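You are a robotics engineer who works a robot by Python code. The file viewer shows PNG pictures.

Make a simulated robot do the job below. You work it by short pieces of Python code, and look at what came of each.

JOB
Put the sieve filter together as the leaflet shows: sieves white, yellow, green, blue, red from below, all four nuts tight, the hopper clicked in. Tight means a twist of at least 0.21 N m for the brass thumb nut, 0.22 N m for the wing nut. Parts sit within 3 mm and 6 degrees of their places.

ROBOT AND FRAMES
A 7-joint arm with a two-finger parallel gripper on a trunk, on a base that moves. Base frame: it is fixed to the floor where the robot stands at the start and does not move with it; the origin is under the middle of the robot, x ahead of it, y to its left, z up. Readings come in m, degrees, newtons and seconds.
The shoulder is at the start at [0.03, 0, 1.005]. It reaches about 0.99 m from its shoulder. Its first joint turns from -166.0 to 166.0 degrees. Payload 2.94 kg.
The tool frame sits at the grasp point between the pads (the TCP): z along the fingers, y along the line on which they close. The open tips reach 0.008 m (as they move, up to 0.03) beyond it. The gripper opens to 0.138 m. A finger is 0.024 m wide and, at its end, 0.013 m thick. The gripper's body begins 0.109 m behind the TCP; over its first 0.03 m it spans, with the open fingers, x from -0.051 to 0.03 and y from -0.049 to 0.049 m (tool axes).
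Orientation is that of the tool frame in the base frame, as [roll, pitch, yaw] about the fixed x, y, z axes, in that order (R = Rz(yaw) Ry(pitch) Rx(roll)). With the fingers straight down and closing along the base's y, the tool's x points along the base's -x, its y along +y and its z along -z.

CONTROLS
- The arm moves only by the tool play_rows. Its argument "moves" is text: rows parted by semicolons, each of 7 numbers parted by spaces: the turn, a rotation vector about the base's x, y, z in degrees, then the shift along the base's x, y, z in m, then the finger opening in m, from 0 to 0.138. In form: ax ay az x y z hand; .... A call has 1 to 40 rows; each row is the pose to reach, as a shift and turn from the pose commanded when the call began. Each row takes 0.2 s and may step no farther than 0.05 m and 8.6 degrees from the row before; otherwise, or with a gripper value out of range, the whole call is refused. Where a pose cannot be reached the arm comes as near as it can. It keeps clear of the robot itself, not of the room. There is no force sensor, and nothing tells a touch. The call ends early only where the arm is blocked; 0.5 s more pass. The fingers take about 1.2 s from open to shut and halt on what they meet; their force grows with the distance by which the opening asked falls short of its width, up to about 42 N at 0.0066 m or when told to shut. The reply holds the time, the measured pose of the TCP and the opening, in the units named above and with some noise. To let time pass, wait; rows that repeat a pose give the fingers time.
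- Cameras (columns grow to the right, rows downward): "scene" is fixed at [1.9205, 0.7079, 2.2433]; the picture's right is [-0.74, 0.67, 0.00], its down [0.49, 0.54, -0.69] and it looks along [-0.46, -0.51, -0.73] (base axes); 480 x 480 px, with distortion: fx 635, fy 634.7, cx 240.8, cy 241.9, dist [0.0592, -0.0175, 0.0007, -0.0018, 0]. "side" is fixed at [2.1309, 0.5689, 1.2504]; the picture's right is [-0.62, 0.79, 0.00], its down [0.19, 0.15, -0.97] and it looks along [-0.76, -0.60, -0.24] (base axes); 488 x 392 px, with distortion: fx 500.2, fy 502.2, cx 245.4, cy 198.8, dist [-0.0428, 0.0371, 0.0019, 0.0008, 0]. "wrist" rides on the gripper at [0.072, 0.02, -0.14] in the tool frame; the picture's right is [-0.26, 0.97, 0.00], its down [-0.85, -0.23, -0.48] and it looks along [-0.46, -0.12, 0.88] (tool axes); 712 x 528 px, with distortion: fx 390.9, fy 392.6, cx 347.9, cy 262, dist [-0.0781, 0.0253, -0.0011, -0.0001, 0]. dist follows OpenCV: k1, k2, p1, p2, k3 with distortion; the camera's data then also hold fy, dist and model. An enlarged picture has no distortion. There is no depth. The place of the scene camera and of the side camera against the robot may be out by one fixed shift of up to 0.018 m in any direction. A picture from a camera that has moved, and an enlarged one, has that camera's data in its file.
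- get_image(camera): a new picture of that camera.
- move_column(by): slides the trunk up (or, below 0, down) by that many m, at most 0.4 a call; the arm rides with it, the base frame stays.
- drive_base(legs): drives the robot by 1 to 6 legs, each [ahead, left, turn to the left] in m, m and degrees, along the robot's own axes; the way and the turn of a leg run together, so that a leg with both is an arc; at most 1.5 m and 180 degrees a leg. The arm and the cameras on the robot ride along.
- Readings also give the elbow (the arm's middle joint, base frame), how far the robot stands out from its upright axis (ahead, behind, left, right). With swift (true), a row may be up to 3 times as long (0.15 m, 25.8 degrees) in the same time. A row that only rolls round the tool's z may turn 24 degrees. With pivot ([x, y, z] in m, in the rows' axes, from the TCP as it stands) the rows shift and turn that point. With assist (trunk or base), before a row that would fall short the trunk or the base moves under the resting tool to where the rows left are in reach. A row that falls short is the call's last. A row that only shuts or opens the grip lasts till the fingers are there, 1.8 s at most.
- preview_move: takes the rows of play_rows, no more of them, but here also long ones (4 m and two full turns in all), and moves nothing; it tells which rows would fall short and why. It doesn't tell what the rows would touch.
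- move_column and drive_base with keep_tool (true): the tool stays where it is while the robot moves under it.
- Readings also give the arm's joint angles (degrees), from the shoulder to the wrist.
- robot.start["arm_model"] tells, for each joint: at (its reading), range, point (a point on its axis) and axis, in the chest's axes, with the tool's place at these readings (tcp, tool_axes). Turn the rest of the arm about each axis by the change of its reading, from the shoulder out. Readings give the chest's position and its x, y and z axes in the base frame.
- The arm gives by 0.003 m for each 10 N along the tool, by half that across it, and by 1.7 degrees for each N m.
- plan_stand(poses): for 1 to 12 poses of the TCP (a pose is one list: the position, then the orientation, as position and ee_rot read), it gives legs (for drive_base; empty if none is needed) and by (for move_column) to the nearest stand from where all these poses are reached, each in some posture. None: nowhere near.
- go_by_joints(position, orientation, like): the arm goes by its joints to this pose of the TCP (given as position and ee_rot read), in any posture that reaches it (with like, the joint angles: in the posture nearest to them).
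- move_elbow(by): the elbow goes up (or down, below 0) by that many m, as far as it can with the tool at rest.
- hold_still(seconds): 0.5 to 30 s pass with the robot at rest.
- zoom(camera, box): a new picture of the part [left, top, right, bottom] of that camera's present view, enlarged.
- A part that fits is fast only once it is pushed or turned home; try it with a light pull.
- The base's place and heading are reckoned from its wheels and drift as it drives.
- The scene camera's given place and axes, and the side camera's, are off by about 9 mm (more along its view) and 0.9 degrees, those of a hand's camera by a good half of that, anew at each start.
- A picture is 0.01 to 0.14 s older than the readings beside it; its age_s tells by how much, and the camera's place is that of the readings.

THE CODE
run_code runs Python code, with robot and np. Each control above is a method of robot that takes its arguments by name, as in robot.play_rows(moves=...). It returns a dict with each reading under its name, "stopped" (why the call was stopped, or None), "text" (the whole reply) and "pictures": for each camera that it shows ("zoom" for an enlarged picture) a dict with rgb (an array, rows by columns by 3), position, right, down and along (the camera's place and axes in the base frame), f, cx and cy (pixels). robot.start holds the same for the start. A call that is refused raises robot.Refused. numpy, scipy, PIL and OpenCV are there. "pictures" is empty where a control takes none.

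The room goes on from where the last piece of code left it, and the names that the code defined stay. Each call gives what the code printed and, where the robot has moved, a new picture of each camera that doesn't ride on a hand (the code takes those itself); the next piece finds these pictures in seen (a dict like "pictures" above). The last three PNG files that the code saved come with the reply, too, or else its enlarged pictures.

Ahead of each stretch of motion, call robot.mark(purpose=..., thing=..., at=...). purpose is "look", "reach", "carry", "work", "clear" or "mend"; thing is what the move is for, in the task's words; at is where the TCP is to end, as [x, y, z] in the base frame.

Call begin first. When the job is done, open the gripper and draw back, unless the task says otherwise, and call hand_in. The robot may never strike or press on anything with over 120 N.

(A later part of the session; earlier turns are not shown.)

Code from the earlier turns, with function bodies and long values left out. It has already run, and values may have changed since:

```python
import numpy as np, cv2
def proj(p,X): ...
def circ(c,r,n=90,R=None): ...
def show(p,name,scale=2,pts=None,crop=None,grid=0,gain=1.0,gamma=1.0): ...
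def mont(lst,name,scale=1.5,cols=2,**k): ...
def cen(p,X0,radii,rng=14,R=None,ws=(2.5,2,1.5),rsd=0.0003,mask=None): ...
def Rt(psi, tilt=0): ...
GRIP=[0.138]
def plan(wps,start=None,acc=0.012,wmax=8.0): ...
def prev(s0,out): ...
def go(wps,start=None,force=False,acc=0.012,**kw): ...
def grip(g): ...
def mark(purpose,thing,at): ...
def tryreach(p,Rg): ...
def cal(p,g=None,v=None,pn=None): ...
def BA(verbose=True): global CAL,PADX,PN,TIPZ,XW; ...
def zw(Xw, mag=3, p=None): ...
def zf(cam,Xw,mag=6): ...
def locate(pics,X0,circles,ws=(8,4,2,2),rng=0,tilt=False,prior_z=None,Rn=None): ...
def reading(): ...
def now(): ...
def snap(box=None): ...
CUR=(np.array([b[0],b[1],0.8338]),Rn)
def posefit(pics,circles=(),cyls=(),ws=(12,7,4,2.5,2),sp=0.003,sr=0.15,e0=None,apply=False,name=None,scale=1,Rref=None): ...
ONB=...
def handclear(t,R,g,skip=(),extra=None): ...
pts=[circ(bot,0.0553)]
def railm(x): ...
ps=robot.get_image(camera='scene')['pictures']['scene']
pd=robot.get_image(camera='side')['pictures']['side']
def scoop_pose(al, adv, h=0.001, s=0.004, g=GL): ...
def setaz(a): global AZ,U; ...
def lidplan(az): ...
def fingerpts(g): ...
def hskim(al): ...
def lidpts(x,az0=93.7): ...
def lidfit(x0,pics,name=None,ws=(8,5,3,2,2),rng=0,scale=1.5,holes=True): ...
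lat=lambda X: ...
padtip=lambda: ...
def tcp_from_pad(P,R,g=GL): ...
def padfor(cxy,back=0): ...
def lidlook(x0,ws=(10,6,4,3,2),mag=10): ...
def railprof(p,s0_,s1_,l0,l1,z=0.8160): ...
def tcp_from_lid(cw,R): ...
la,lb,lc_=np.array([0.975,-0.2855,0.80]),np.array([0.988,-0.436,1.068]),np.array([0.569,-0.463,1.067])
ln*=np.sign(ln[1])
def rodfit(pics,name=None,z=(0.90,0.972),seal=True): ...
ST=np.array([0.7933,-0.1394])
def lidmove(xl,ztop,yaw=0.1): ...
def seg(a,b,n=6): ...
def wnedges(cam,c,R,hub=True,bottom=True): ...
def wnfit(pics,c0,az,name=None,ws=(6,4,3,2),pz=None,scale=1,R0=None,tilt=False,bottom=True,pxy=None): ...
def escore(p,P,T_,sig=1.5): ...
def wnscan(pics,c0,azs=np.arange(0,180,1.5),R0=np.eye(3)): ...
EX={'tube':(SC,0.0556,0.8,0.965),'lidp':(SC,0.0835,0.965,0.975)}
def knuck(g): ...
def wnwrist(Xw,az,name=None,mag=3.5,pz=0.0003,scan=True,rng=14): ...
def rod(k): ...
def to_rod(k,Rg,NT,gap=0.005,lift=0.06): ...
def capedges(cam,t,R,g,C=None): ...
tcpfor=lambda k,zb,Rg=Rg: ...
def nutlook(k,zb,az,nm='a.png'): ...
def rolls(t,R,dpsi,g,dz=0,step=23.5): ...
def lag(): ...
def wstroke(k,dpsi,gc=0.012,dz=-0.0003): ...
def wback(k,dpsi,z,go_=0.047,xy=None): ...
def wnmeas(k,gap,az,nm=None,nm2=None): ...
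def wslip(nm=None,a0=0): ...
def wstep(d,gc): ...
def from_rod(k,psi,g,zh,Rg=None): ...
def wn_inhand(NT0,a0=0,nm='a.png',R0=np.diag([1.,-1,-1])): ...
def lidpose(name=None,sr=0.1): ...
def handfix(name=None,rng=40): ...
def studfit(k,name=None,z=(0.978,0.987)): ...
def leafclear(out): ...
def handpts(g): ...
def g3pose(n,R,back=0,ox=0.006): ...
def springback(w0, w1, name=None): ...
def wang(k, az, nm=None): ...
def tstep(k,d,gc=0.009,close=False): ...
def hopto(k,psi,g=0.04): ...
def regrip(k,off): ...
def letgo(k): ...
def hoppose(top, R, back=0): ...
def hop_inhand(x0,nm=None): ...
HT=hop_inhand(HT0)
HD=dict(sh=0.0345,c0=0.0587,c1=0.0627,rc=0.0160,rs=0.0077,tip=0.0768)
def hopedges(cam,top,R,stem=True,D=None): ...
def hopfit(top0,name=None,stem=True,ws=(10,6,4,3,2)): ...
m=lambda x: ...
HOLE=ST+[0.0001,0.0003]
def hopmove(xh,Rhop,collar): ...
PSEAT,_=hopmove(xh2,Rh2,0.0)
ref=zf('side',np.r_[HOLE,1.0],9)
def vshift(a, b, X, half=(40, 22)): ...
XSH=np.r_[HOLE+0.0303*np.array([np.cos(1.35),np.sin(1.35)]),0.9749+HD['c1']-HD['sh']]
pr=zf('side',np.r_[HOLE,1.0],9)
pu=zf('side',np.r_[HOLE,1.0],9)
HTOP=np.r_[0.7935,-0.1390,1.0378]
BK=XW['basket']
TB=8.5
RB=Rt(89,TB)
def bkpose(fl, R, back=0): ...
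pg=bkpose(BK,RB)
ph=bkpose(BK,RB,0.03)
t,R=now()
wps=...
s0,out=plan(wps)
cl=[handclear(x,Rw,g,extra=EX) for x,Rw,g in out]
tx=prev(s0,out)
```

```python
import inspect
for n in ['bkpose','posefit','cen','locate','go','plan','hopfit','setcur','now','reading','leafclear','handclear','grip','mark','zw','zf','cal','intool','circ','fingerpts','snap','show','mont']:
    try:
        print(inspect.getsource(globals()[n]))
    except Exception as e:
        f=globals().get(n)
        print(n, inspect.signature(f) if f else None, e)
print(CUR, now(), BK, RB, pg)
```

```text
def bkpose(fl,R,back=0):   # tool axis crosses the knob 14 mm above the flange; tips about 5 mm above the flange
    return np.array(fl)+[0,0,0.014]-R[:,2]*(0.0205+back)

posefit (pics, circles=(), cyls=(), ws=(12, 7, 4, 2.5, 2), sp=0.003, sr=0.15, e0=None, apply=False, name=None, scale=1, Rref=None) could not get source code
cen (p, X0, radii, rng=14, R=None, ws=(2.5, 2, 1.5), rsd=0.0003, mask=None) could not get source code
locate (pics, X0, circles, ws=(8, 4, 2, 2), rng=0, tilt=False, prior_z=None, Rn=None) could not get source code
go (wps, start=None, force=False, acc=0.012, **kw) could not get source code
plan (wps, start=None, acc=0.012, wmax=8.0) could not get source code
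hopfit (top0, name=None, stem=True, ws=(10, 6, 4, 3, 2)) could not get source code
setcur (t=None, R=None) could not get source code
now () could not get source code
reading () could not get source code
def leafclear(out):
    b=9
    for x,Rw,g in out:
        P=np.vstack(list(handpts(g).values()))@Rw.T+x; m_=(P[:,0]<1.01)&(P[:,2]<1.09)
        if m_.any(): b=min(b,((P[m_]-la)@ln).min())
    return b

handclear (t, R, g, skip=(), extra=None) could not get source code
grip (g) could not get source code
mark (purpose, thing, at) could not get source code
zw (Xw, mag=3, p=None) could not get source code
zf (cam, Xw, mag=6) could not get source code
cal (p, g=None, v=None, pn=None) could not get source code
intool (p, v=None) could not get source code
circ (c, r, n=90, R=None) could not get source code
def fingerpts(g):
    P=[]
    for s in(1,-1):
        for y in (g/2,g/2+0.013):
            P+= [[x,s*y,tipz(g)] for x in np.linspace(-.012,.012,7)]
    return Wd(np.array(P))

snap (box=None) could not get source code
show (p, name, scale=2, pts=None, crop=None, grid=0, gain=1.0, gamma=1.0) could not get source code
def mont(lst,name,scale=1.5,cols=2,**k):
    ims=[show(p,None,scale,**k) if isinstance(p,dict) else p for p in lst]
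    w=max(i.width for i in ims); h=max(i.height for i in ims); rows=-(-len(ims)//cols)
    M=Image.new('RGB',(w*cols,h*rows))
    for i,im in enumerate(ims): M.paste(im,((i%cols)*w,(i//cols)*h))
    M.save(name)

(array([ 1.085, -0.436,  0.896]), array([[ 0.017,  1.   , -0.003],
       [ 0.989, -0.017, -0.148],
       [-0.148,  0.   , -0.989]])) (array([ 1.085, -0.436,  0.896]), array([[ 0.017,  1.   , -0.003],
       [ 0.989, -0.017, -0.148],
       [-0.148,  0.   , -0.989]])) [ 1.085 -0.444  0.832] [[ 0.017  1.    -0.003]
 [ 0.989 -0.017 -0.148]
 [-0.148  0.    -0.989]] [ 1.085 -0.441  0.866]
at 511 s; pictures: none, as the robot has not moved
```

```python
pw=cal(zw(BK,3))
pw1=cal(snap())
print(pw.keys())
for pz in [None,(BK[2],0.0002)]:
    try:
        r=locate([pw],BK,[(0.030,0.0)],ws=(14,8,4,2,2),prior_z=pz)
        print(pz,r)
    except Exception as e: print('err',pz,e)
try:
    print(cen(pw,BK,[0.030]))
except Exception as e: print('err',e)
pts=np.vstack([circ(BK,0.030),circ(BK+[0,0,0.0233],0.0065,30),fingerpts(GRIP)])
show(pw,'a.png',1.5,pts=pts)
ps=cal(zf('scene',BK+[0,0,0.02],6)); pd=cal(zf('side',BK+[0,0,0.02],6))
mont([show(ps,None,1.5,pts=pts),show(pd,None,1.5,pts=pts)],'b.png')
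print(GRIP, reading())
```

```text
dict_keys(['position', 'right', 'down', 'along', 'f', 'cx', 'cy', 'age_s', 'rgb', 'raw'])
None (array([ 1.087, -0.438,  0.837]), {'n': 44, 'med': 0.4590555310746896, 'inl': 0.8181818181818182, 'E': [array([[524.046, 190.078],
       [448.444, 102.757],
       [434.73 ,  94.93 ],
       [419.736,  89.427],
       [404.417,  84.297],
       [388.413,  81.295],
       [372.2  ,  78.675],
       [339.256,  79.33 ],
       [323.065,  82.253],
       [306.973,  85.454],
       [238.205, 124.495],
       [227.465, 135.383],
       [218.212, 147.24 ],
       [209.785, 159.385],
       [197.585, 185.507],
       [193.636, 199.026],
       [190.692, 212.594],
       [188.445, 239.841],
       [191.45 , 266.667],
       [195.227, 279.545],
       [199.356, 292.313],
       [205.547, 304.197],
       [212.581, 315.569],
       [220.275, 326.528],
       [238.298, 346.509],
       [260.06 , 362.607],
       [271.667, 369.701],
       [283.998, 375.538],
       [296.678, 380.662],
       [309.813, 384.574],
       [323.171, 387.732],
       [336.787, 389.572],
       [350.478, 390.798],
       [364.223, 390.61 ],
       [377.913, 389.612],
       [391.467, 387.574],
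       [404.829, 384.645],
       [417.831, 380.508],
       [430.547, 375.697],
       [442.656, 369.621],
       [454.526, 363.208],
       [487.274, 339.582],
       [497.491, 330.602],
       [531.033, 244.11 ]])], 'pts': [array([[ 1.117, -0.438,  0.837],
       [ 1.117, -0.436,  0.837],
       [ 1.117, -0.433,  0.837],
       [ 1.116, -0.43 ,  0.837],
       [ 1.116, -0.428,  0.837],
       [ 1.115, -0.426,  0.837],
       [ 1.113, -0.423,  0.837],
       [ 1.112, -0.421,  0.837],
       [ 1.11 , -0.419,  0.837],
       [ 1.109, -0.417,  0.837],
       [ 1.107, -0.415,  0.837],
       [ 1.105, -0.414,  0.837],
       [ 1.102, -0.412,  0.837],
       [ 1.1  , -0.411,  0.837],
       [ 1.098, -0.41 ,  0.837],
       [ 1.095, -0.409,  0.837],
       [ 1.093, -0.409,  0.837],
       [ 1.09 , -0.408,  0.837],
       [ 1.087, -0.408,  0.837],
       [ 1.085, -0.408,  0.837],
       [ 1.082, -0.409,  0.837],
       [ 1.08 , -0.409,  0.837],
       [ 1.077, -0.41 ,  0.837],
       [ 1.075, -0.411,  0.837],
       [ 1.072, -0.412,  0.837],
       [ 1.07 , -0.414,  0.837],
       [ 1.068, -0.415,  0.837],
       [ 1.066, -0.417,  0.837],
       [ 1.064, -0.419,  0.837],
       [ 1.063, -0.421,  0.837],
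       [ 1.061, -0.423,  0.837],
       [ 1.06 , -0.426,  0.837],
       [ 1.059, -0.428,  0.837],
       [ 1.058, -0.43 ,  0.837],
       [ 1.058, -0.433,  0.837],
       [ 1.057, -0.436,  0.837],
       [ 1.057, -0.438,  0.837],
       [ 1.057, -0.441,  0.837],
       [ 1.058, -0.443,  0.837],
       [ 1.058, -0.446,  0.837],
       [ 1.059, -0.448,  0.837],
       [ 1.06 , -0.451,  0.837],
       [ 1.061, -0.453,  0.837],
       [ 1.063, -0.455,  0.837],
       [ 1.064, -0.457,  0.837],
       [ 1.066, -0.459,  0.837],
       [ 1.068, -0.461,  0.837],
       [ 1.07 , -0.463,  0.837],
       [ 1.072, -0.464,  0.837],
       [ 1.075, -0.465,  0.837],
       [ 1.077, -0.466,  0.837],
       [ 1.08 , -0.467,  0.837],
       [ 1.082, -0.468,  0.837],
       [ 1.085, -0.468,  0.837],
       [ 1.087, -0.468,  0.837],
       [ 1.09 , -0.468,  0.837],
       [ 1.093, -0.468,  0.837],
       [ 1.095, -0.467,  0.837],
       [ 1.098, -0.466,  0.837],
       [ 1.1  , -0.465,  0.837],
       [ 1.102, -0.464,  0.837],
       [ 1.105, -0.463,  0.837],
       [ 1.107, -0.461,  0.837],
       [ 1.109, -0.459,  0.837],
       [ 1.11 , -0.457,  0.837],
       [ 1.112, -0.455,  0.837],
       [ 1.113, -0.453,  0.837],
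       [ 1.115, -0.451,  0.837],
       [ 1.116, -0.448,  0.837],
       [ 1.116, -0.446,  0.837],
       [ 1.117, -0.443,  0.837],
       [ 1.117, -0.441,  0.837]])]})
err (np.float64(0.8321893834370886), 0.0002) all the input arrays must have same number of dimensions, but the array at index 0 has 1 dimension(s) and the array at index 1 has 2 dimension(s)
(array([356.927, 252.788]), {'n': 27, 'med': 0.4187397902076324, 'inl': 0.8888888888888888, 'E': [array([[381.009,  90.617],
       [342.929,  89.596],
       [216.57 , 156.464],
       [193.317, 201.451],
       [190.314, 217.619],
       [188.646, 233.707],
       [189.285, 249.673],
       [191.16 , 265.383],
       [195.457, 280.5  ],
       [200.616, 295.264],
       [236.843, 345.862],
       [249.248, 355.57 ],
       [262.33 , 364.389],
       [276.192, 372.035],
       [290.694, 378.542],
       [305.849, 383.5  ],
       [321.32 , 387.588],
       [337.231, 389.524],
       [369.282, 390.584],
       [385.216, 388.619],
       [400.984, 385.687],
       [416.338, 381.139],
       [431.244, 375.394],
       [459.   , 359.914],
       [470.383, 348.902],
       [491.902, 326.486]])], 'r': array([0.03]), 'X': array([ 1.086, -0.441,  0.832])})
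Traceback (most recent call last):
  File "code169", line 12, in <module>
    pts=np.vstack([circ(BK,0.030),circ(BK+[0,0,0.0233],0.0065,30),fingerpts(GRIP)])
                                                                  ~~~~~~~~~^^^^^^
  File "code102", line 14, in fingerpts
    for y in (g/2,g/2+0.013):
              ~^~
TypeError: unsupported operand type(s) for /: 'list' and 'int'
at 511 s; pictures: 1709_zoom.png
```

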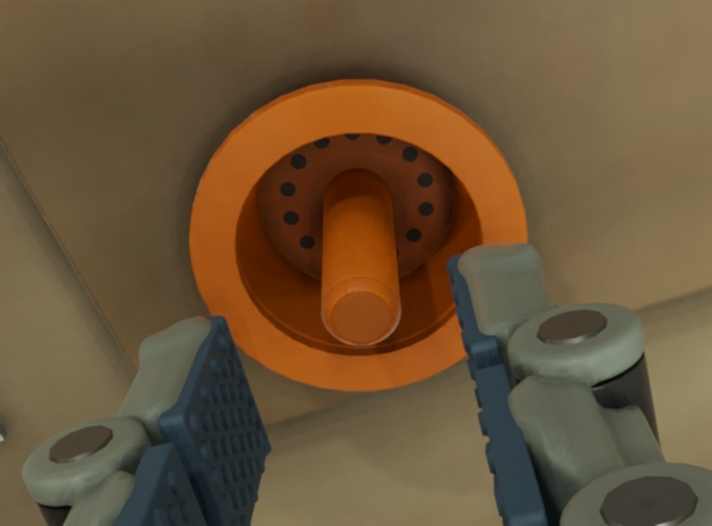

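```python
np.set_printoptions(precision=4,suppress=True)
c1=cen(pw,BK,[0.030])[1]['X']; print('z fixed',c1,(c1-BK)*1000)
c2,inf=locate([pw],BK,[(0.030,0.0)],ws=(14,8,4,2,2)); print('free',c2,(c2-BK)*1000)
print(GRIP)
g0=GRIP[0]
def bpts(B): return np.vstack([circ(B,0.030),circ(B+[0,0,0.0233],0.0065,30)])
mont([show(pw,None,1.2,pts=np.vstack([bpts(c1),fingerpts(g0)])),show(pw,None,1.2,pts=np.vstack([bpts(c2),fingerpts(g0)]))],'a.png')
ps=cal(zf('scene',BK+[0,0,0.02],6)); pd=cal(zf('side',BK+[0,0,0.02],6))
pts=np.vstack([bpts(BK),fingerpts(g0)])
mont([show(ps,None,1.6,pts=pts),show(pd,None,1.6,pts=pts)],'b.png')
print(reading())
```

```text
z fixed [ 1.0859 -0.441   0.8322] [0.9198 2.6204 0.    ]
free [ 1.0873 -0.4382  0.8367] [2.3339 5.4571 4.5368]
[0.034]
(array([ 1.0851, -0.435 ,  0.8958]), array([[ 0.0196,  0.9998, -0.0062],
       [ 0.989 , -0.0203, -0.1463],
       [-0.1463, -0.0032, -0.9892]]))
at 511 s; pictures: a.png, b.png
```

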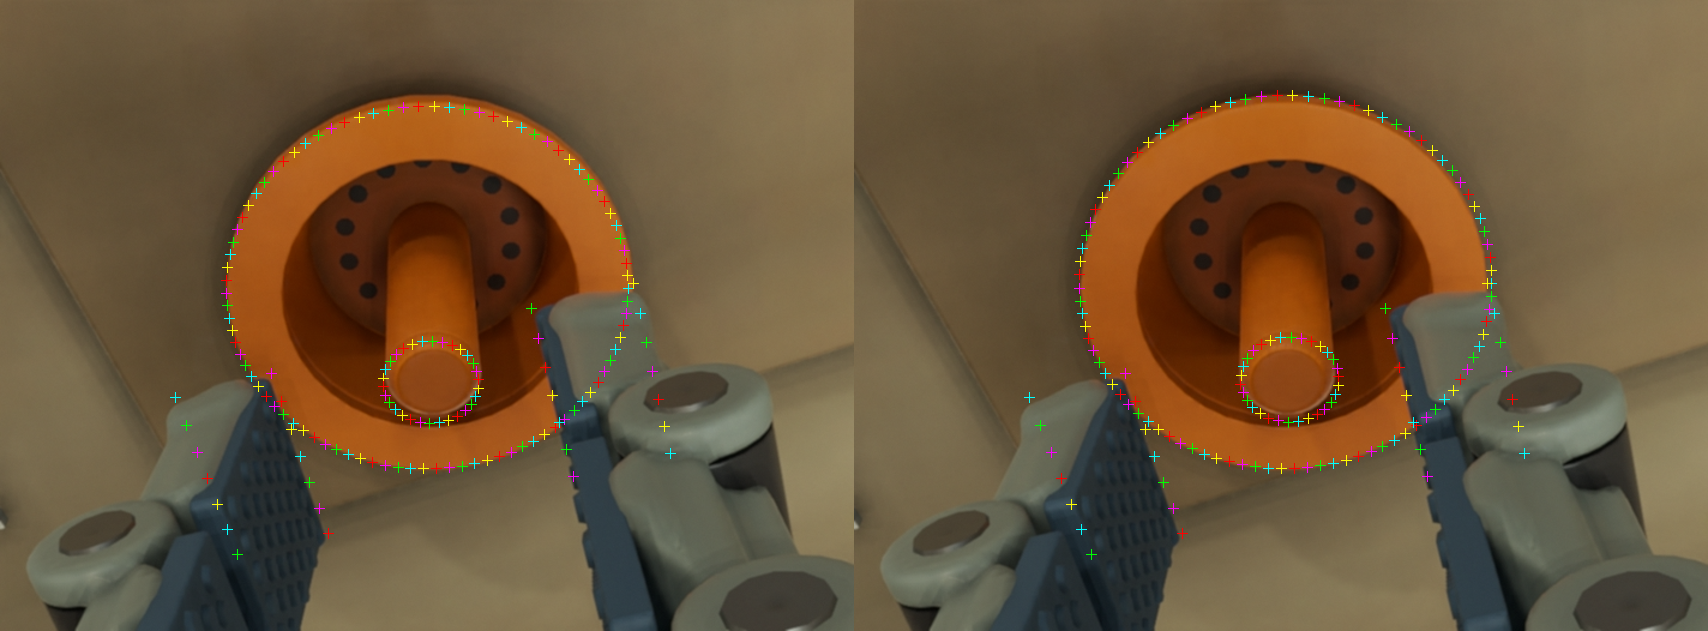

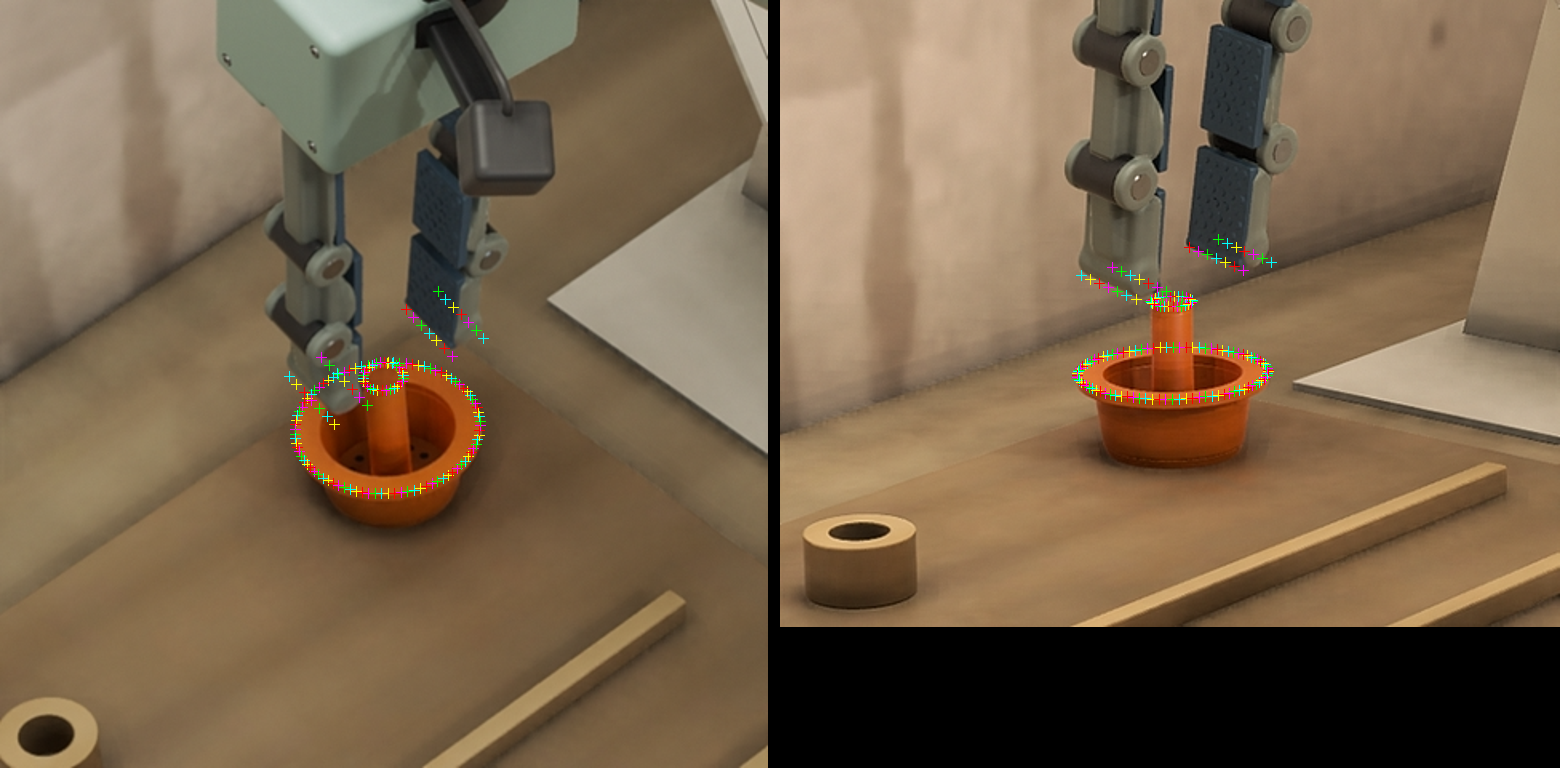

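```python
DB=np.array([0.0012,0.0033,0.0012])
pg2=pg+DB
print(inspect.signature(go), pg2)
mark('reach','orange basket',pg2)
r=go([dict(p=pg2,R=RB,g=0.030,v=0.02)])
print(now()[0], reading()[0])
pw=cal(zw(BK+DB,2.5)); pd=cal(zf('side',BK+[0,0,0.02],6))
mont([show(pw,None,1.2,pts=bpts(BK+DB)),show(pd,None,1.6,pts=bpts(BK))],'a.png')
```

```text
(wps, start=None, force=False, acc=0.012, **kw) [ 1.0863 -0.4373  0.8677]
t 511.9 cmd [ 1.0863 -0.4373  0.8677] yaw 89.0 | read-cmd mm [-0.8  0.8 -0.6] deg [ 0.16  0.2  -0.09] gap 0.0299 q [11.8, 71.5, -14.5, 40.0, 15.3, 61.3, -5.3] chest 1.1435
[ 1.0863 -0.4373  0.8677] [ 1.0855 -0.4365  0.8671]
at 512 s; pictures: scene, side, a.png
```

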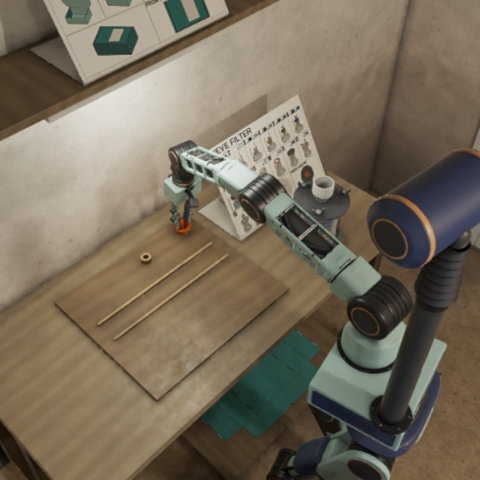

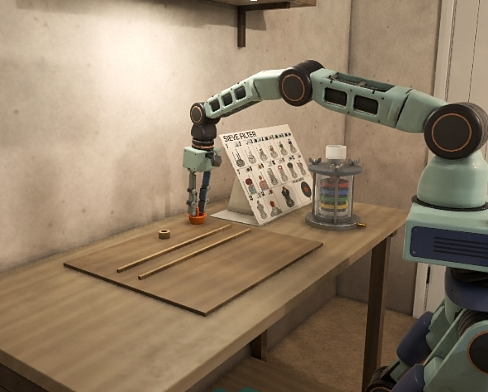

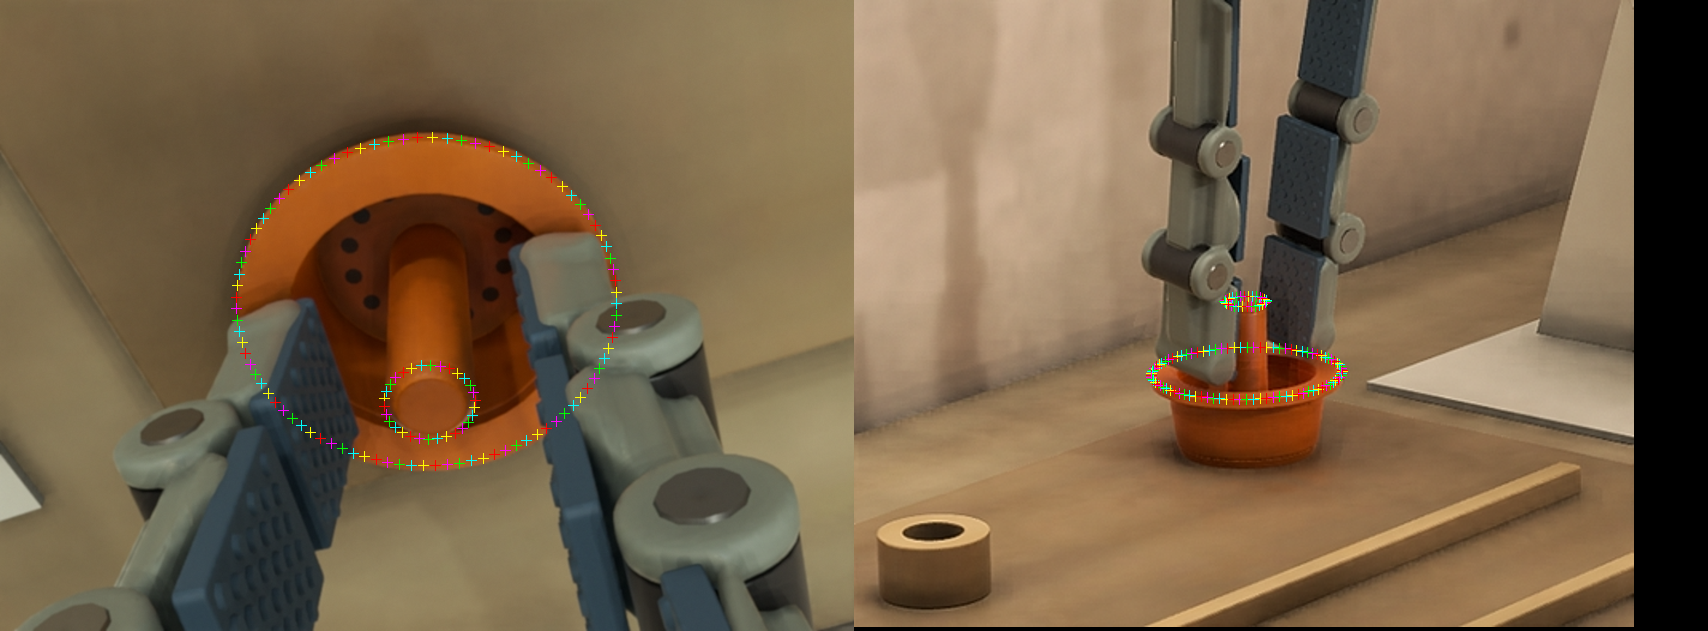

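```python
grip(0.0075)
pw=cal(zw(BK+DB,2.5)); pd=cal(zf('side',BK+[0,0,0.02],6))
mont([show(pw,None,1.2,pts=bpts(BK+DB)),show(pd,None,1.6,pts=bpts(BK))],'a.png')
off=pg2-(BK+DB)   # TCP minus flange-top centre
print(off, HTOP)
hov=np.array([HTOP[0],HTOP[1],HTOP[2]+0.0245+0.010])+off
wps=[dict(p=pg2+[0,0.006,0.05],R=RB,v=0.04),dict(p=np.array([1.08,-0.34,1.01]),R=RB,v=0.045),dict(p=np.array([0.95,-0.215,1.125]),R=RB,v=0.045),dict(p=hov+[0.02,-0.008,0.012],R=RB,v=0.04),dict(p=hov,R=RB,v=0.02)]
out=plan(wps)
print(type(out),len(out))
print(leafclear(out))
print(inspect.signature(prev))
```

```text
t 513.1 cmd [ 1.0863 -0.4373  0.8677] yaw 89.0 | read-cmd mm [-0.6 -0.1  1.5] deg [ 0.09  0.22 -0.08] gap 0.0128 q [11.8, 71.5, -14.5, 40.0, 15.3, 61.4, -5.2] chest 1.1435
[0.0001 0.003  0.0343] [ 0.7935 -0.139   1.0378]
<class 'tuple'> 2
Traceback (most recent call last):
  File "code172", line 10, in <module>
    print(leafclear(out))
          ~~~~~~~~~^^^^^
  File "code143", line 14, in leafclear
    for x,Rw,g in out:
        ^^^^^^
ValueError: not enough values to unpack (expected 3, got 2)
at 513 s; pictures: scene, side, a.png
```

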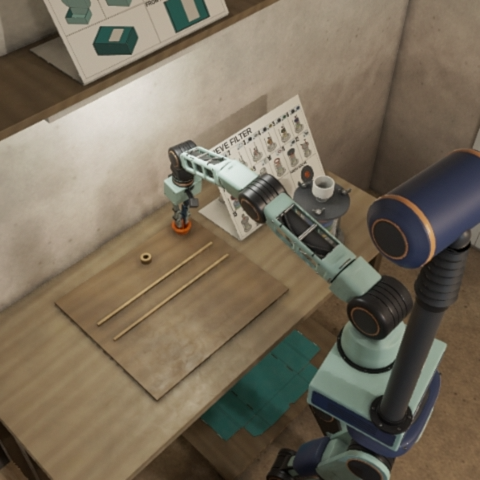

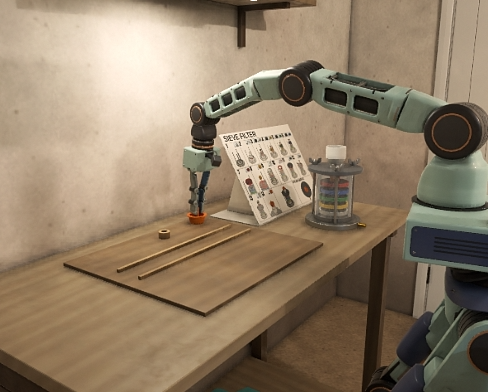

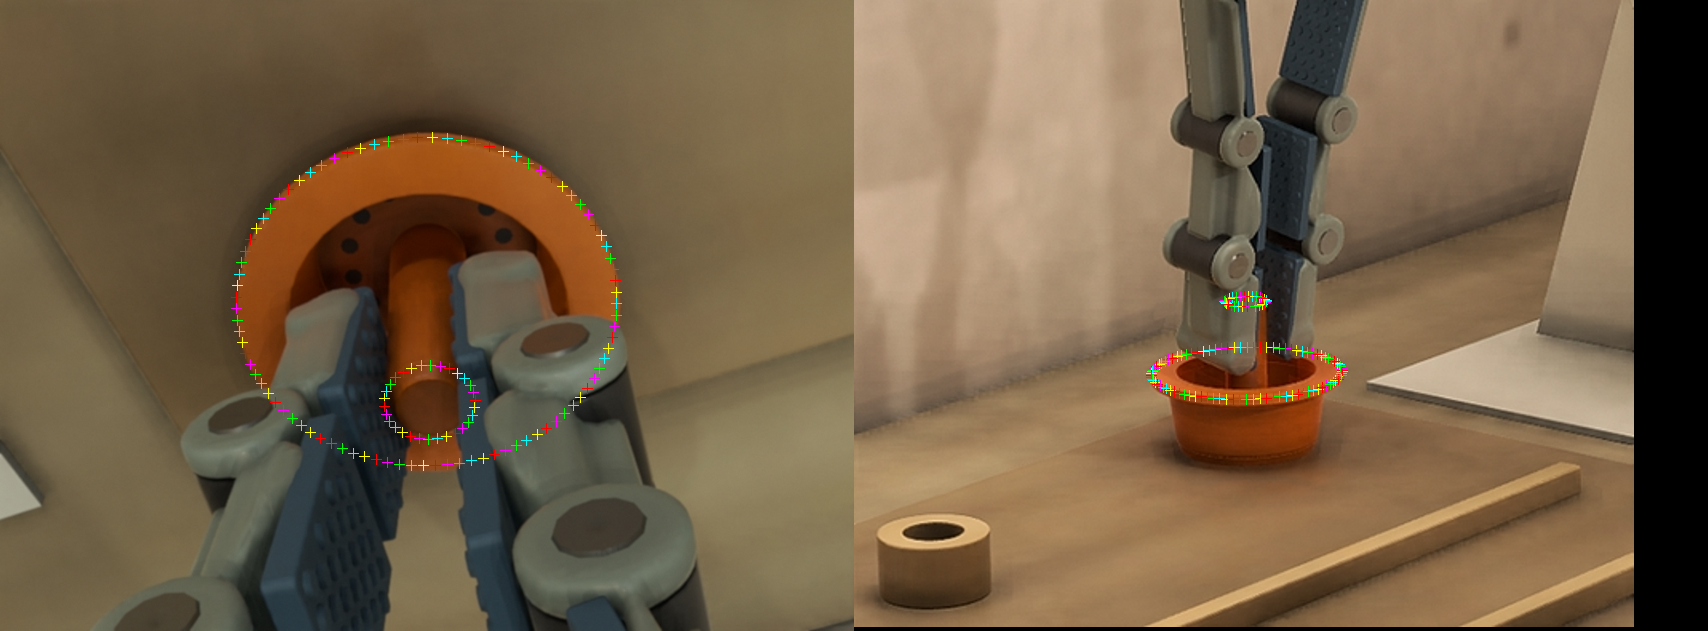

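```python
print([type(o) for o in out],[len(o) for o in out])
o=[o for o in out if isinstance(o,list) and len(o) and isinstance(o[0],(tuple,list)) and len(o[0])==3]
o=o[0]
print(len(o),'leaf',leafclear(o))
ONB.discard('basket') if isinstance(ONB,set) else print(type(ONB),ONB)
for x,Rw,g in o:
    B=x-off
    bottom=B[2]-0.0245
    sh=np.array([1.0984,0.2934,1.144])
    print(x, 'basket bottom %.3f'%bottom,'d_leaf %.3f'%((B-la)@ln-0.03),'d_axis %.3f'%np.hypot(*(B[:2]-HTOP[:2])))
print(CUR)
```

```text
[<class 'tuple'>, <class 'list'>] [2, 17]
17 leaf 0.10483713192831469
[ 1.0863 -0.4361  0.8776] basket bottom 0.819 d_leaf -0.149 d_axis 0.419
[ 1.0862 -0.4331  0.8994] basket bottom 0.841 d_leaf -0.135 d_axis 0.417
[ 1.0853 -0.4178  0.9294] basket bottom 0.871 d_leaf -0.107 d_axis 0.406
[ 1.0834 -0.3894  0.96  ] basket bottom 0.901 d_leaf -0.067 d_axis 0.385
[ 1.0809 -0.3599  0.9898] basket bottom 0.931 d_leaf -0.027 d_axis 0.364
[ 1.0685 -0.3314  1.0177] basket bottom 0.959 d_leaf 0.012 d_axis 0.337
[ 1.0447 -0.3061  1.0412] basket bottom 0.982 d_leaf 0.047 d_axis 0.303
[ 1.0192 -0.2815  1.0638] basket bottom 1.005 d_leaf 0.081 d_axis 0.269
[ 0.9937 -0.257   1.0864] basket bottom 1.028 d_leaf 0.115 d_axis 0.234
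[ 0.9679 -0.2325  1.1086] basket bottom 1.050 d_leaf 0.149 d_axis 0.199
[ 0.9368 -0.2093  1.1219] basket bottom 1.063 d_leaf 0.177 d_axis 0.161
[ 0.9019 -0.19    1.1227] basket bottom 1.064 d_leaf 0.196 d_axis 0.121
[ 0.8665 -0.1715  1.1211] basket bottom 1.062 d_leaf 0.213 d_axis 0.081
[ 0.8357 -0.1556  1.1194] basket bottom 1.061 d_leaf 0.228 d_axis 0.046
[ 0.8151 -0.1452  1.1166] basket bottom 1.058 d_leaf 0.237 d_axis 0.023
[ 0.7996 -0.1384  1.1102] basket bottom 1.051 d_leaf 0.241 d_axis 0.007
[ 0.7936 -0.136   1.1066] basket bottom 1.048 d_leaf 0.241 d_axis 0.000
(array([ 1.0863, -0.4373,  0.8677]), array([[ 0.0173,  0.9998, -0.0026],
       [ 0.9889, -0.0175, -0.1478],
       [-0.1478,  0.    , -0.989 ]]))
at 513 s; pictures: none, as the robot has not moved
```

```python
mark('carry','orange basket',hov)
r=go(wps)
Bh=now()[0]-off
ps=cal(zf('scene',Bh-[0,0,0.015],6)); pd=cal(zf('side',Bh-[0,0,0.015],6)); pw=cal(zw(Bh-[0,0,0.012],2))
pts=np.vstack([circ(Bh,0.030),circ(HTOP,0.0303)])
mont([show(ps,None,1.6,pts=pts),show(pd,None,1.6,pts=pts)],'a.png')
show(pw,'b.png',1.5,pts=pts)
```

```text
t 516.9 cmd [ 0.7936 -0.136   1.1066] yaw 89.0 | read-cmd mm [-2.3  1.3 -0.3] deg [ 0.19  0.2  -0.01] gap 0.0128 q [34.8, 21.6, -24.8, 91.2, 15.9, 63.4, -47.3] chest 1.1436
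at 517 s; pictures: scene, side, a.png, b.png
```

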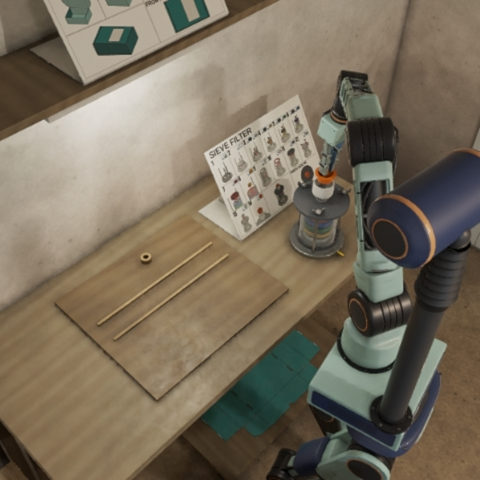

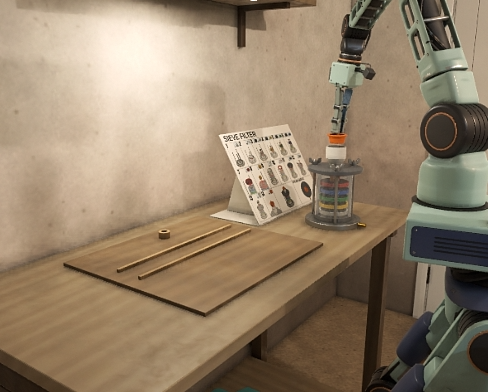

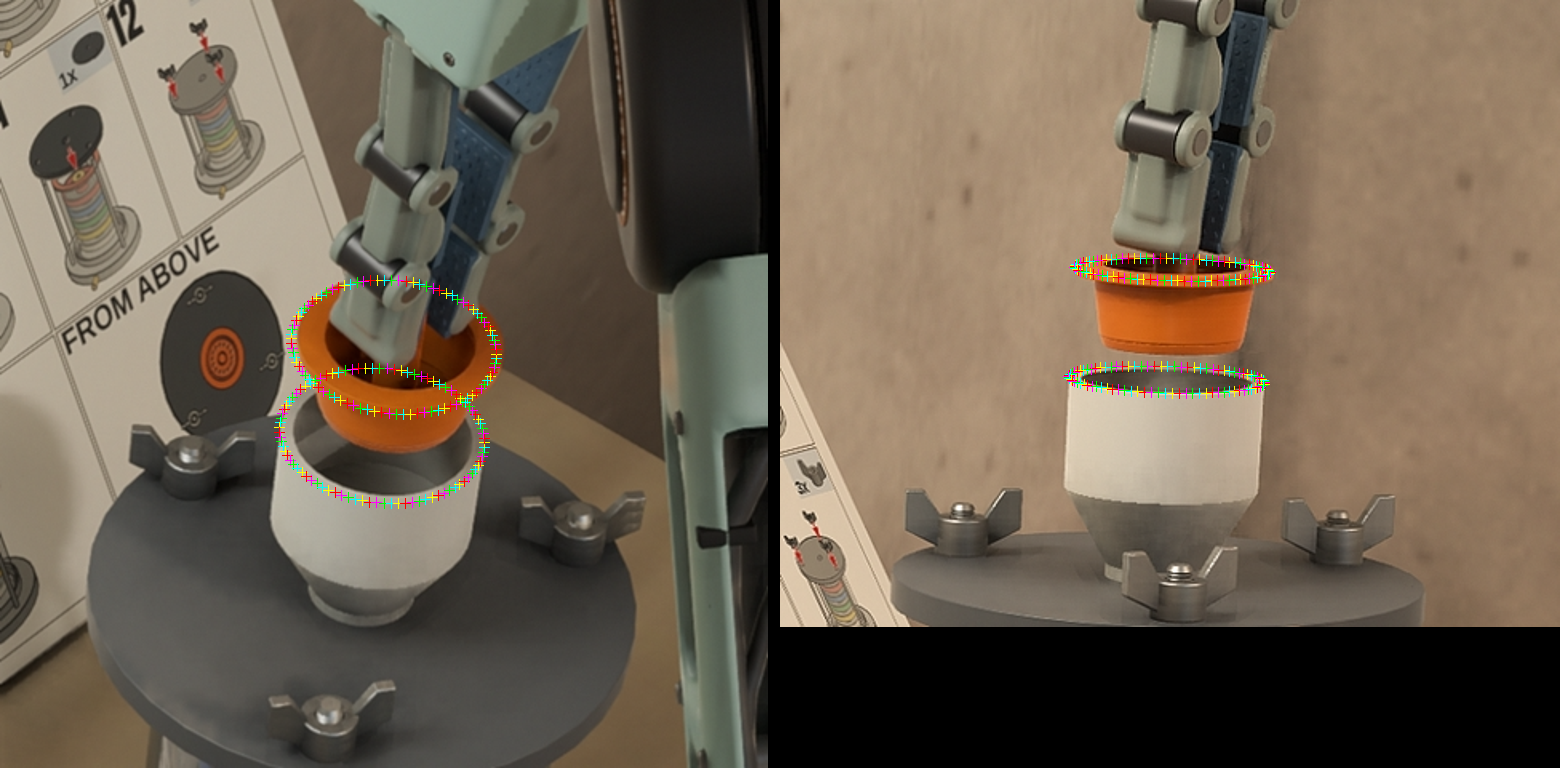

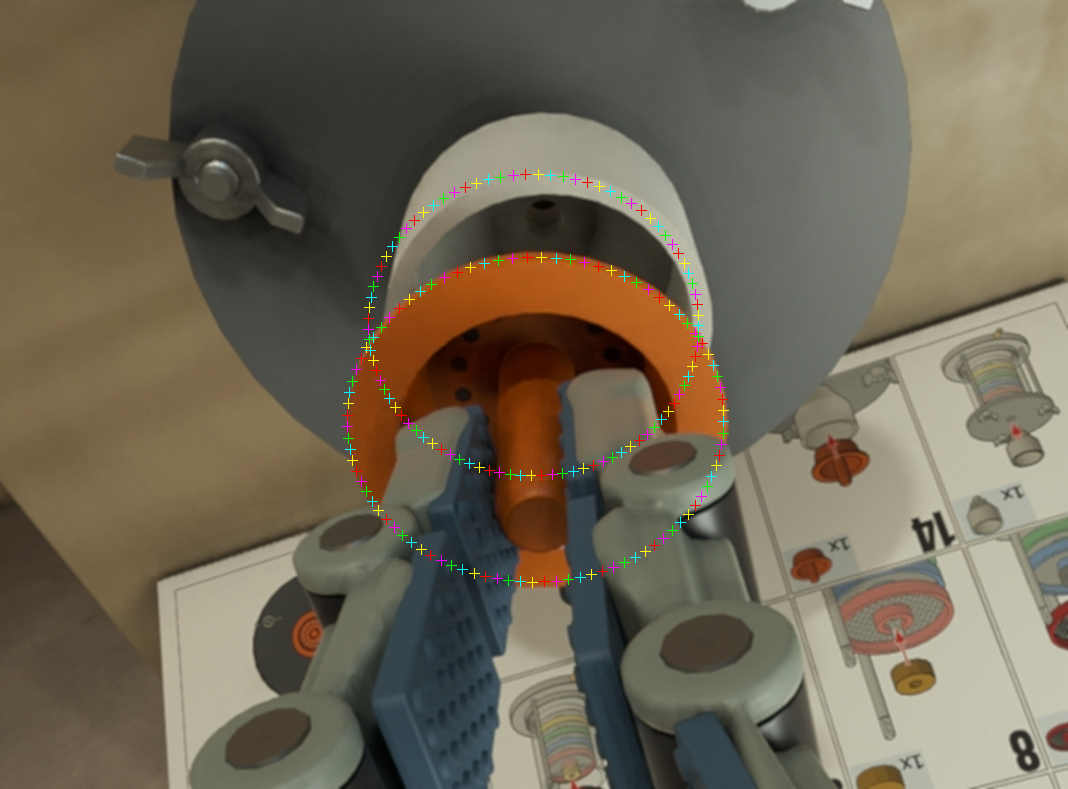

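```python
Bf,i1=locate([ps,pd],Bh,[(0.030,0.0)],ws=(6,4,2,2)); print('basket fixed',Bf,i1['n'],i1['med'])
Hf,i2=locate([ps,pd],HTOP,[(0.0303,0.0),(0.0265,0.0)],ws=(5,3,2,2)); print('hopper fixed',Hf,i2['n'],i2['med'])
print('fixed: hopper-basket',(Hf-Bf)*1000)
def arc_fit(p,X0,radii,mask):
    return cen(p,X0,radii,rng=20,mask=mask)
try:
    cb=cen(pw,Bh,[0.030,0.0215])[1]; print('wrist basket',cb['X'],cb['r'],cb['n'],cb['med'])
    ch=cen(pw,HTOP+[0.0025,0,0],[0.0303,0.0265])[1]; print('wrist hopper',ch['X'],ch['r'],ch['n'],ch['med'])
    print('wrist: hopper-basket',(ch['X']-cb['X'])*1000)
    show(pw,'b.png',1.5,pts=np.vstack([circ(cb['X'],0.030),circ(ch['X'],0.0303),circ(ch['X'],0.0265)]))
except Exception as e: print(e)
pts=np.vstack([circ(Bf,0.030),circ(Hf,0.0303),circ(Bf-[0,0,0.0245],0.022)])
mont([show(ps,None,2.6,pts=pts,crop=(140,140,340,340)),show(pd,None,2.6,pts=pts,crop=(145,120,345,320))],'a.png')
```

```text
basket fixed [ 0.7936 -0.1373  1.0734] 83 0.49922699395866327
hopper fixed [ 0.7931 -0.1393  1.0374] 227 0.24215356326637458
fixed: hopper-basket [ -0.4735  -1.9549 -35.9901]
wrist basket [ 0.7937 -0.1393  1.0723] [0.0302 0.0217] 39 0.3560353278586568
wrist hopper [ 0.7961 -0.1392  1.0378] [0.0301 0.0264] 62 0.24911032222111185
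wrist: hopper-basket [  2.4523   0.0886 -34.5   ]
at 517 s; pictures: b.png, a.png
```

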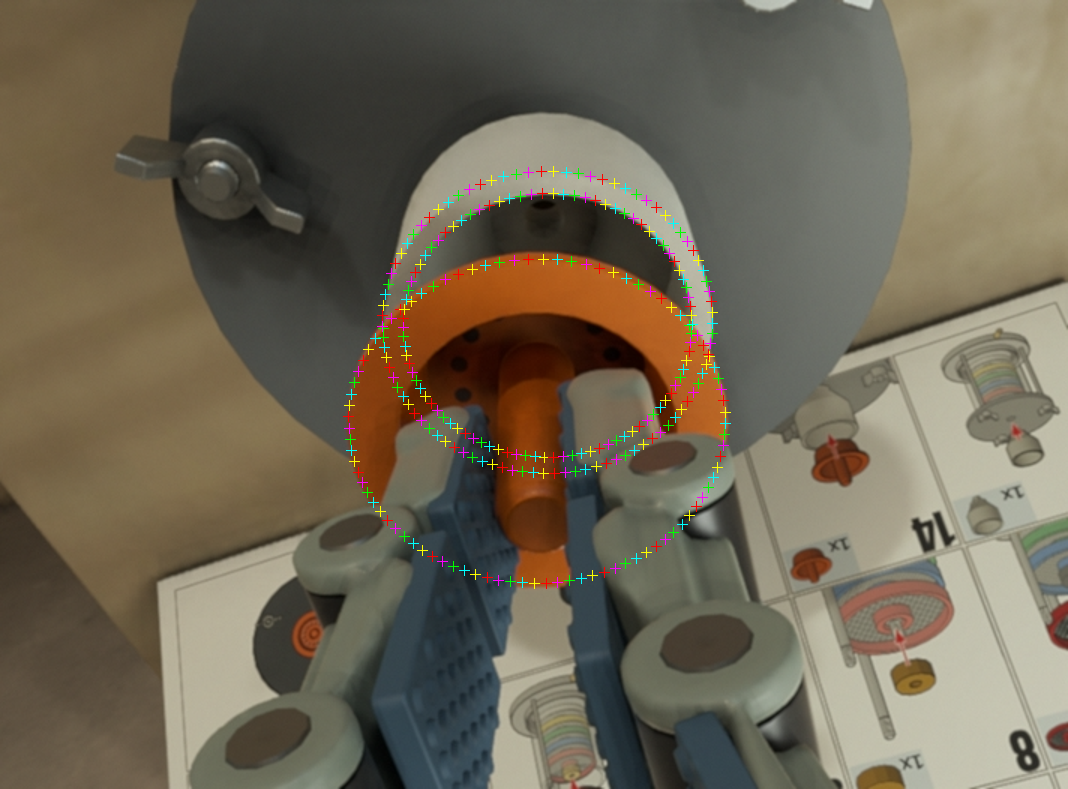

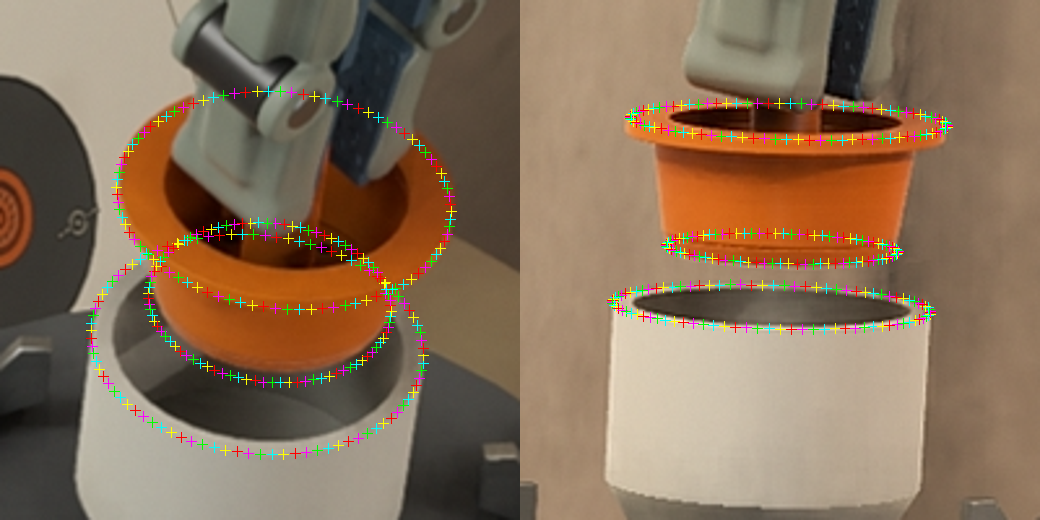

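```python
c0=now()[0].copy()
pin=c0+[0.0023,-0.0003,-0.0328]
mark('carry','orange basket',pin)
r=go([dict(p=c0+[0.0023,-0.0003,-0.007],R=RB,v=0.012),dict(p=pin+[0,0,0.004],R=RB,v=0.012),dict(p=pin,R=RB,v=0.004)])
Bi=HTOP+[0,0,0.003]
ps=cal(zf('scene',Bi,6)); pd=cal(zf('side',Bi,6)); pw=cal(zw(Bi+[0.0023,0,0],2.5))
mont([show(ps,None,3.5,crop=(140,140,340,340)),show(pd,None,3.5,crop=(145,100,345,300))],'a.png')
show(pw,'b.png',1.3)
```

```text
t 518.2 cmd [ 0.7959 -0.1363  1.0738] yaw 89.0 | read-cmd mm [-1.4 -0.5 -0. ] deg [ 0.17  0.17 -0.11] gap 0.0128 q [34.9, 23.1, -24.1, 94.6, 17.0, 58.6, -48.2] chest 1.1437
at 518 s; pictures: scene, side, a.png, b.png
```

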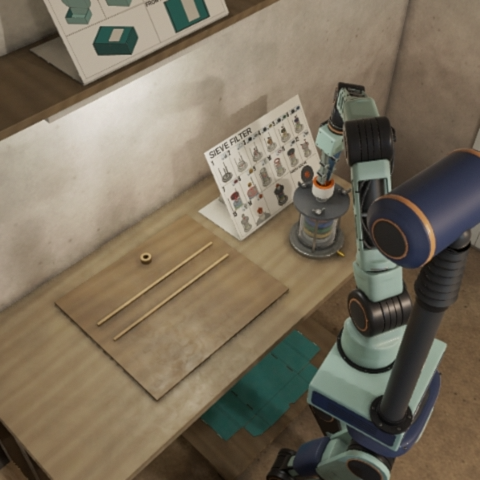

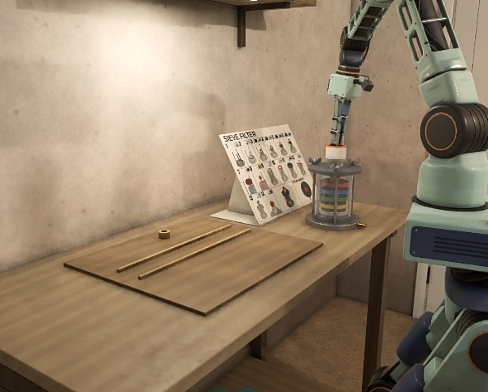

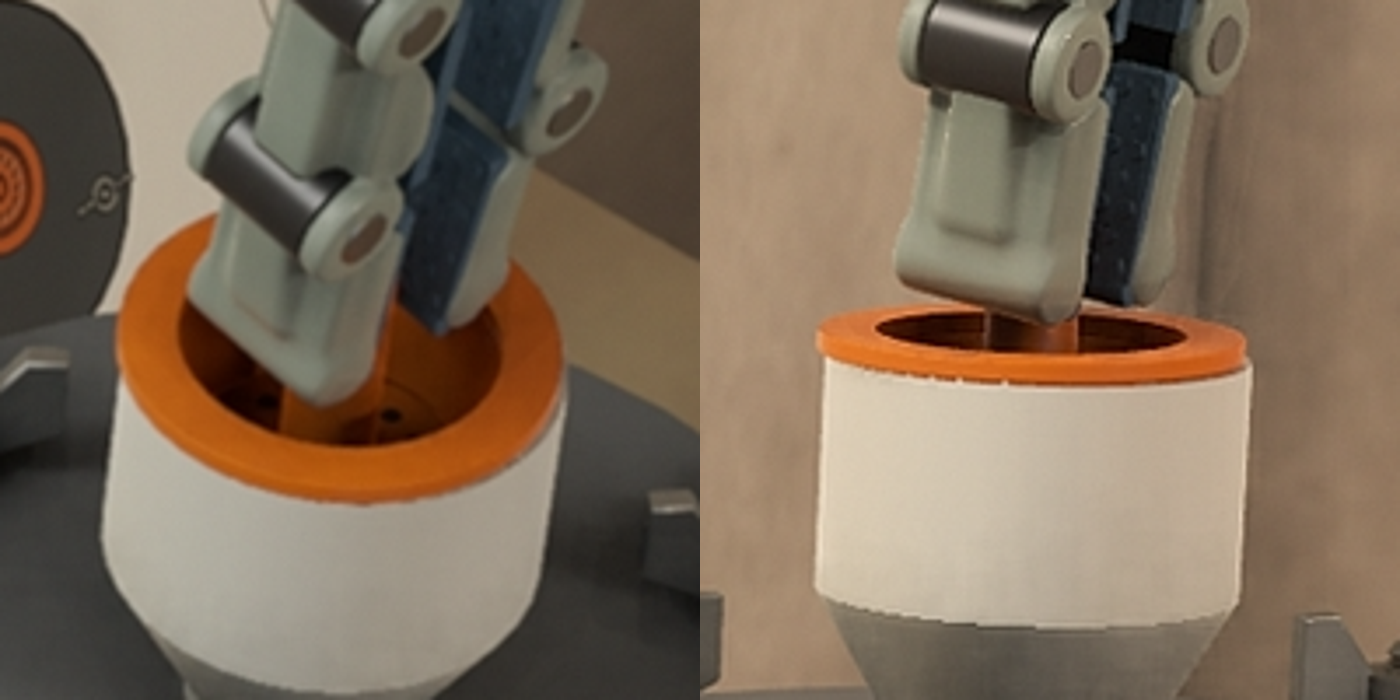

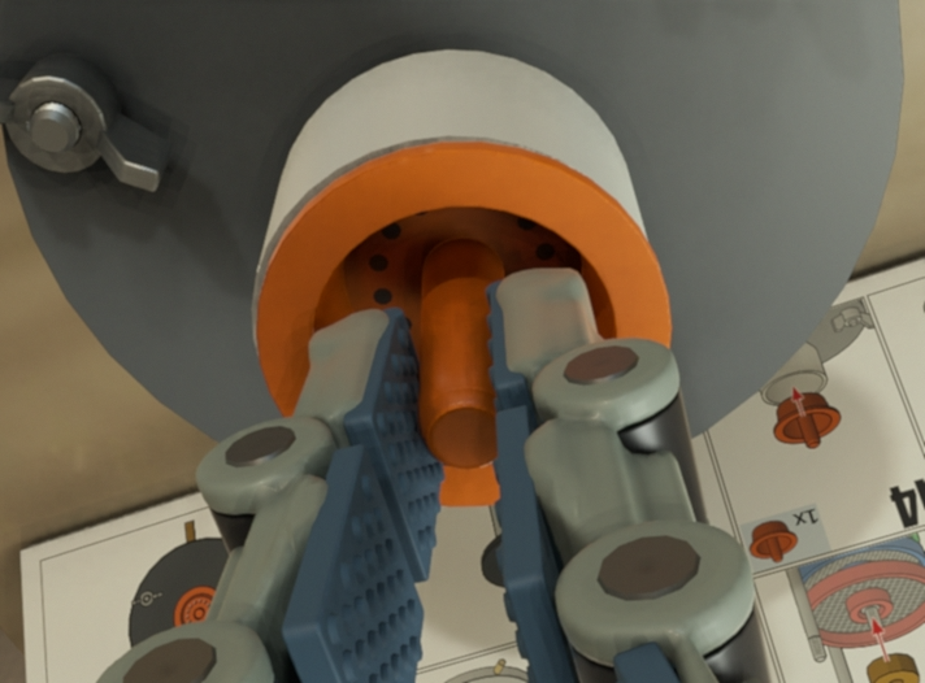

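```python
c0=now()[0].copy()
end=np.array([0.915,-0.115,1.175])
mark('clear','orange basket',end)
grip(0.032)
r=go([dict(p=c0-RB[:,2]*0.045,R=RB,g=0.034,v=0.025),dict(p=np.array([0.83,-0.122,1.16]),R=RB,g=0.06,v=0.04),dict(p=end,R=RB,g=0.08,v=0.04)])
Bi=HTOP+[0,0,0.003]
ps=cal(zf('scene',Bi-[0,0,0.03],6)); pd=cal(zf('side',Bi-[0,0,0.03],6))
mont([show(ps,None,1.6),show(pd,None,1.6)],'a.png')
C=np.array([ST[0],ST[1],0.90])
ps2=cal(zf('scene',C,4)); pd2=cal(zf('side',C,5))
mont([show(ps2,None,1.6),show(pd2,None,1.9)],'b.png')
show(cal(snap()),'c.png',1.5)
```

```text
t 518.7 cmd [ 0.7959 -0.1363  1.0738] yaw 89.0 | read-cmd mm [-1.5  1.9  0.2] deg [ 0.24  0.13 -0.14] gap 0.0316 q [35.0, 23.1, -24.1, 94.6, 17.0, 58.6, -48.3] chest 1.1436
t 520.7 cmd [ 0.915 -0.115  1.175] yaw 89.0 | read-cmd mm [-2.3  1.8 -0. ] deg [ 0.06  0.39 -0.25] gap 0.0798 q [22.2, 4.9, -21.5, 100.3, 5.7, 67.5, -28.5] chest 1.1436
at 521 s; pictures: scene, side, a.png, b.png, c.png
```

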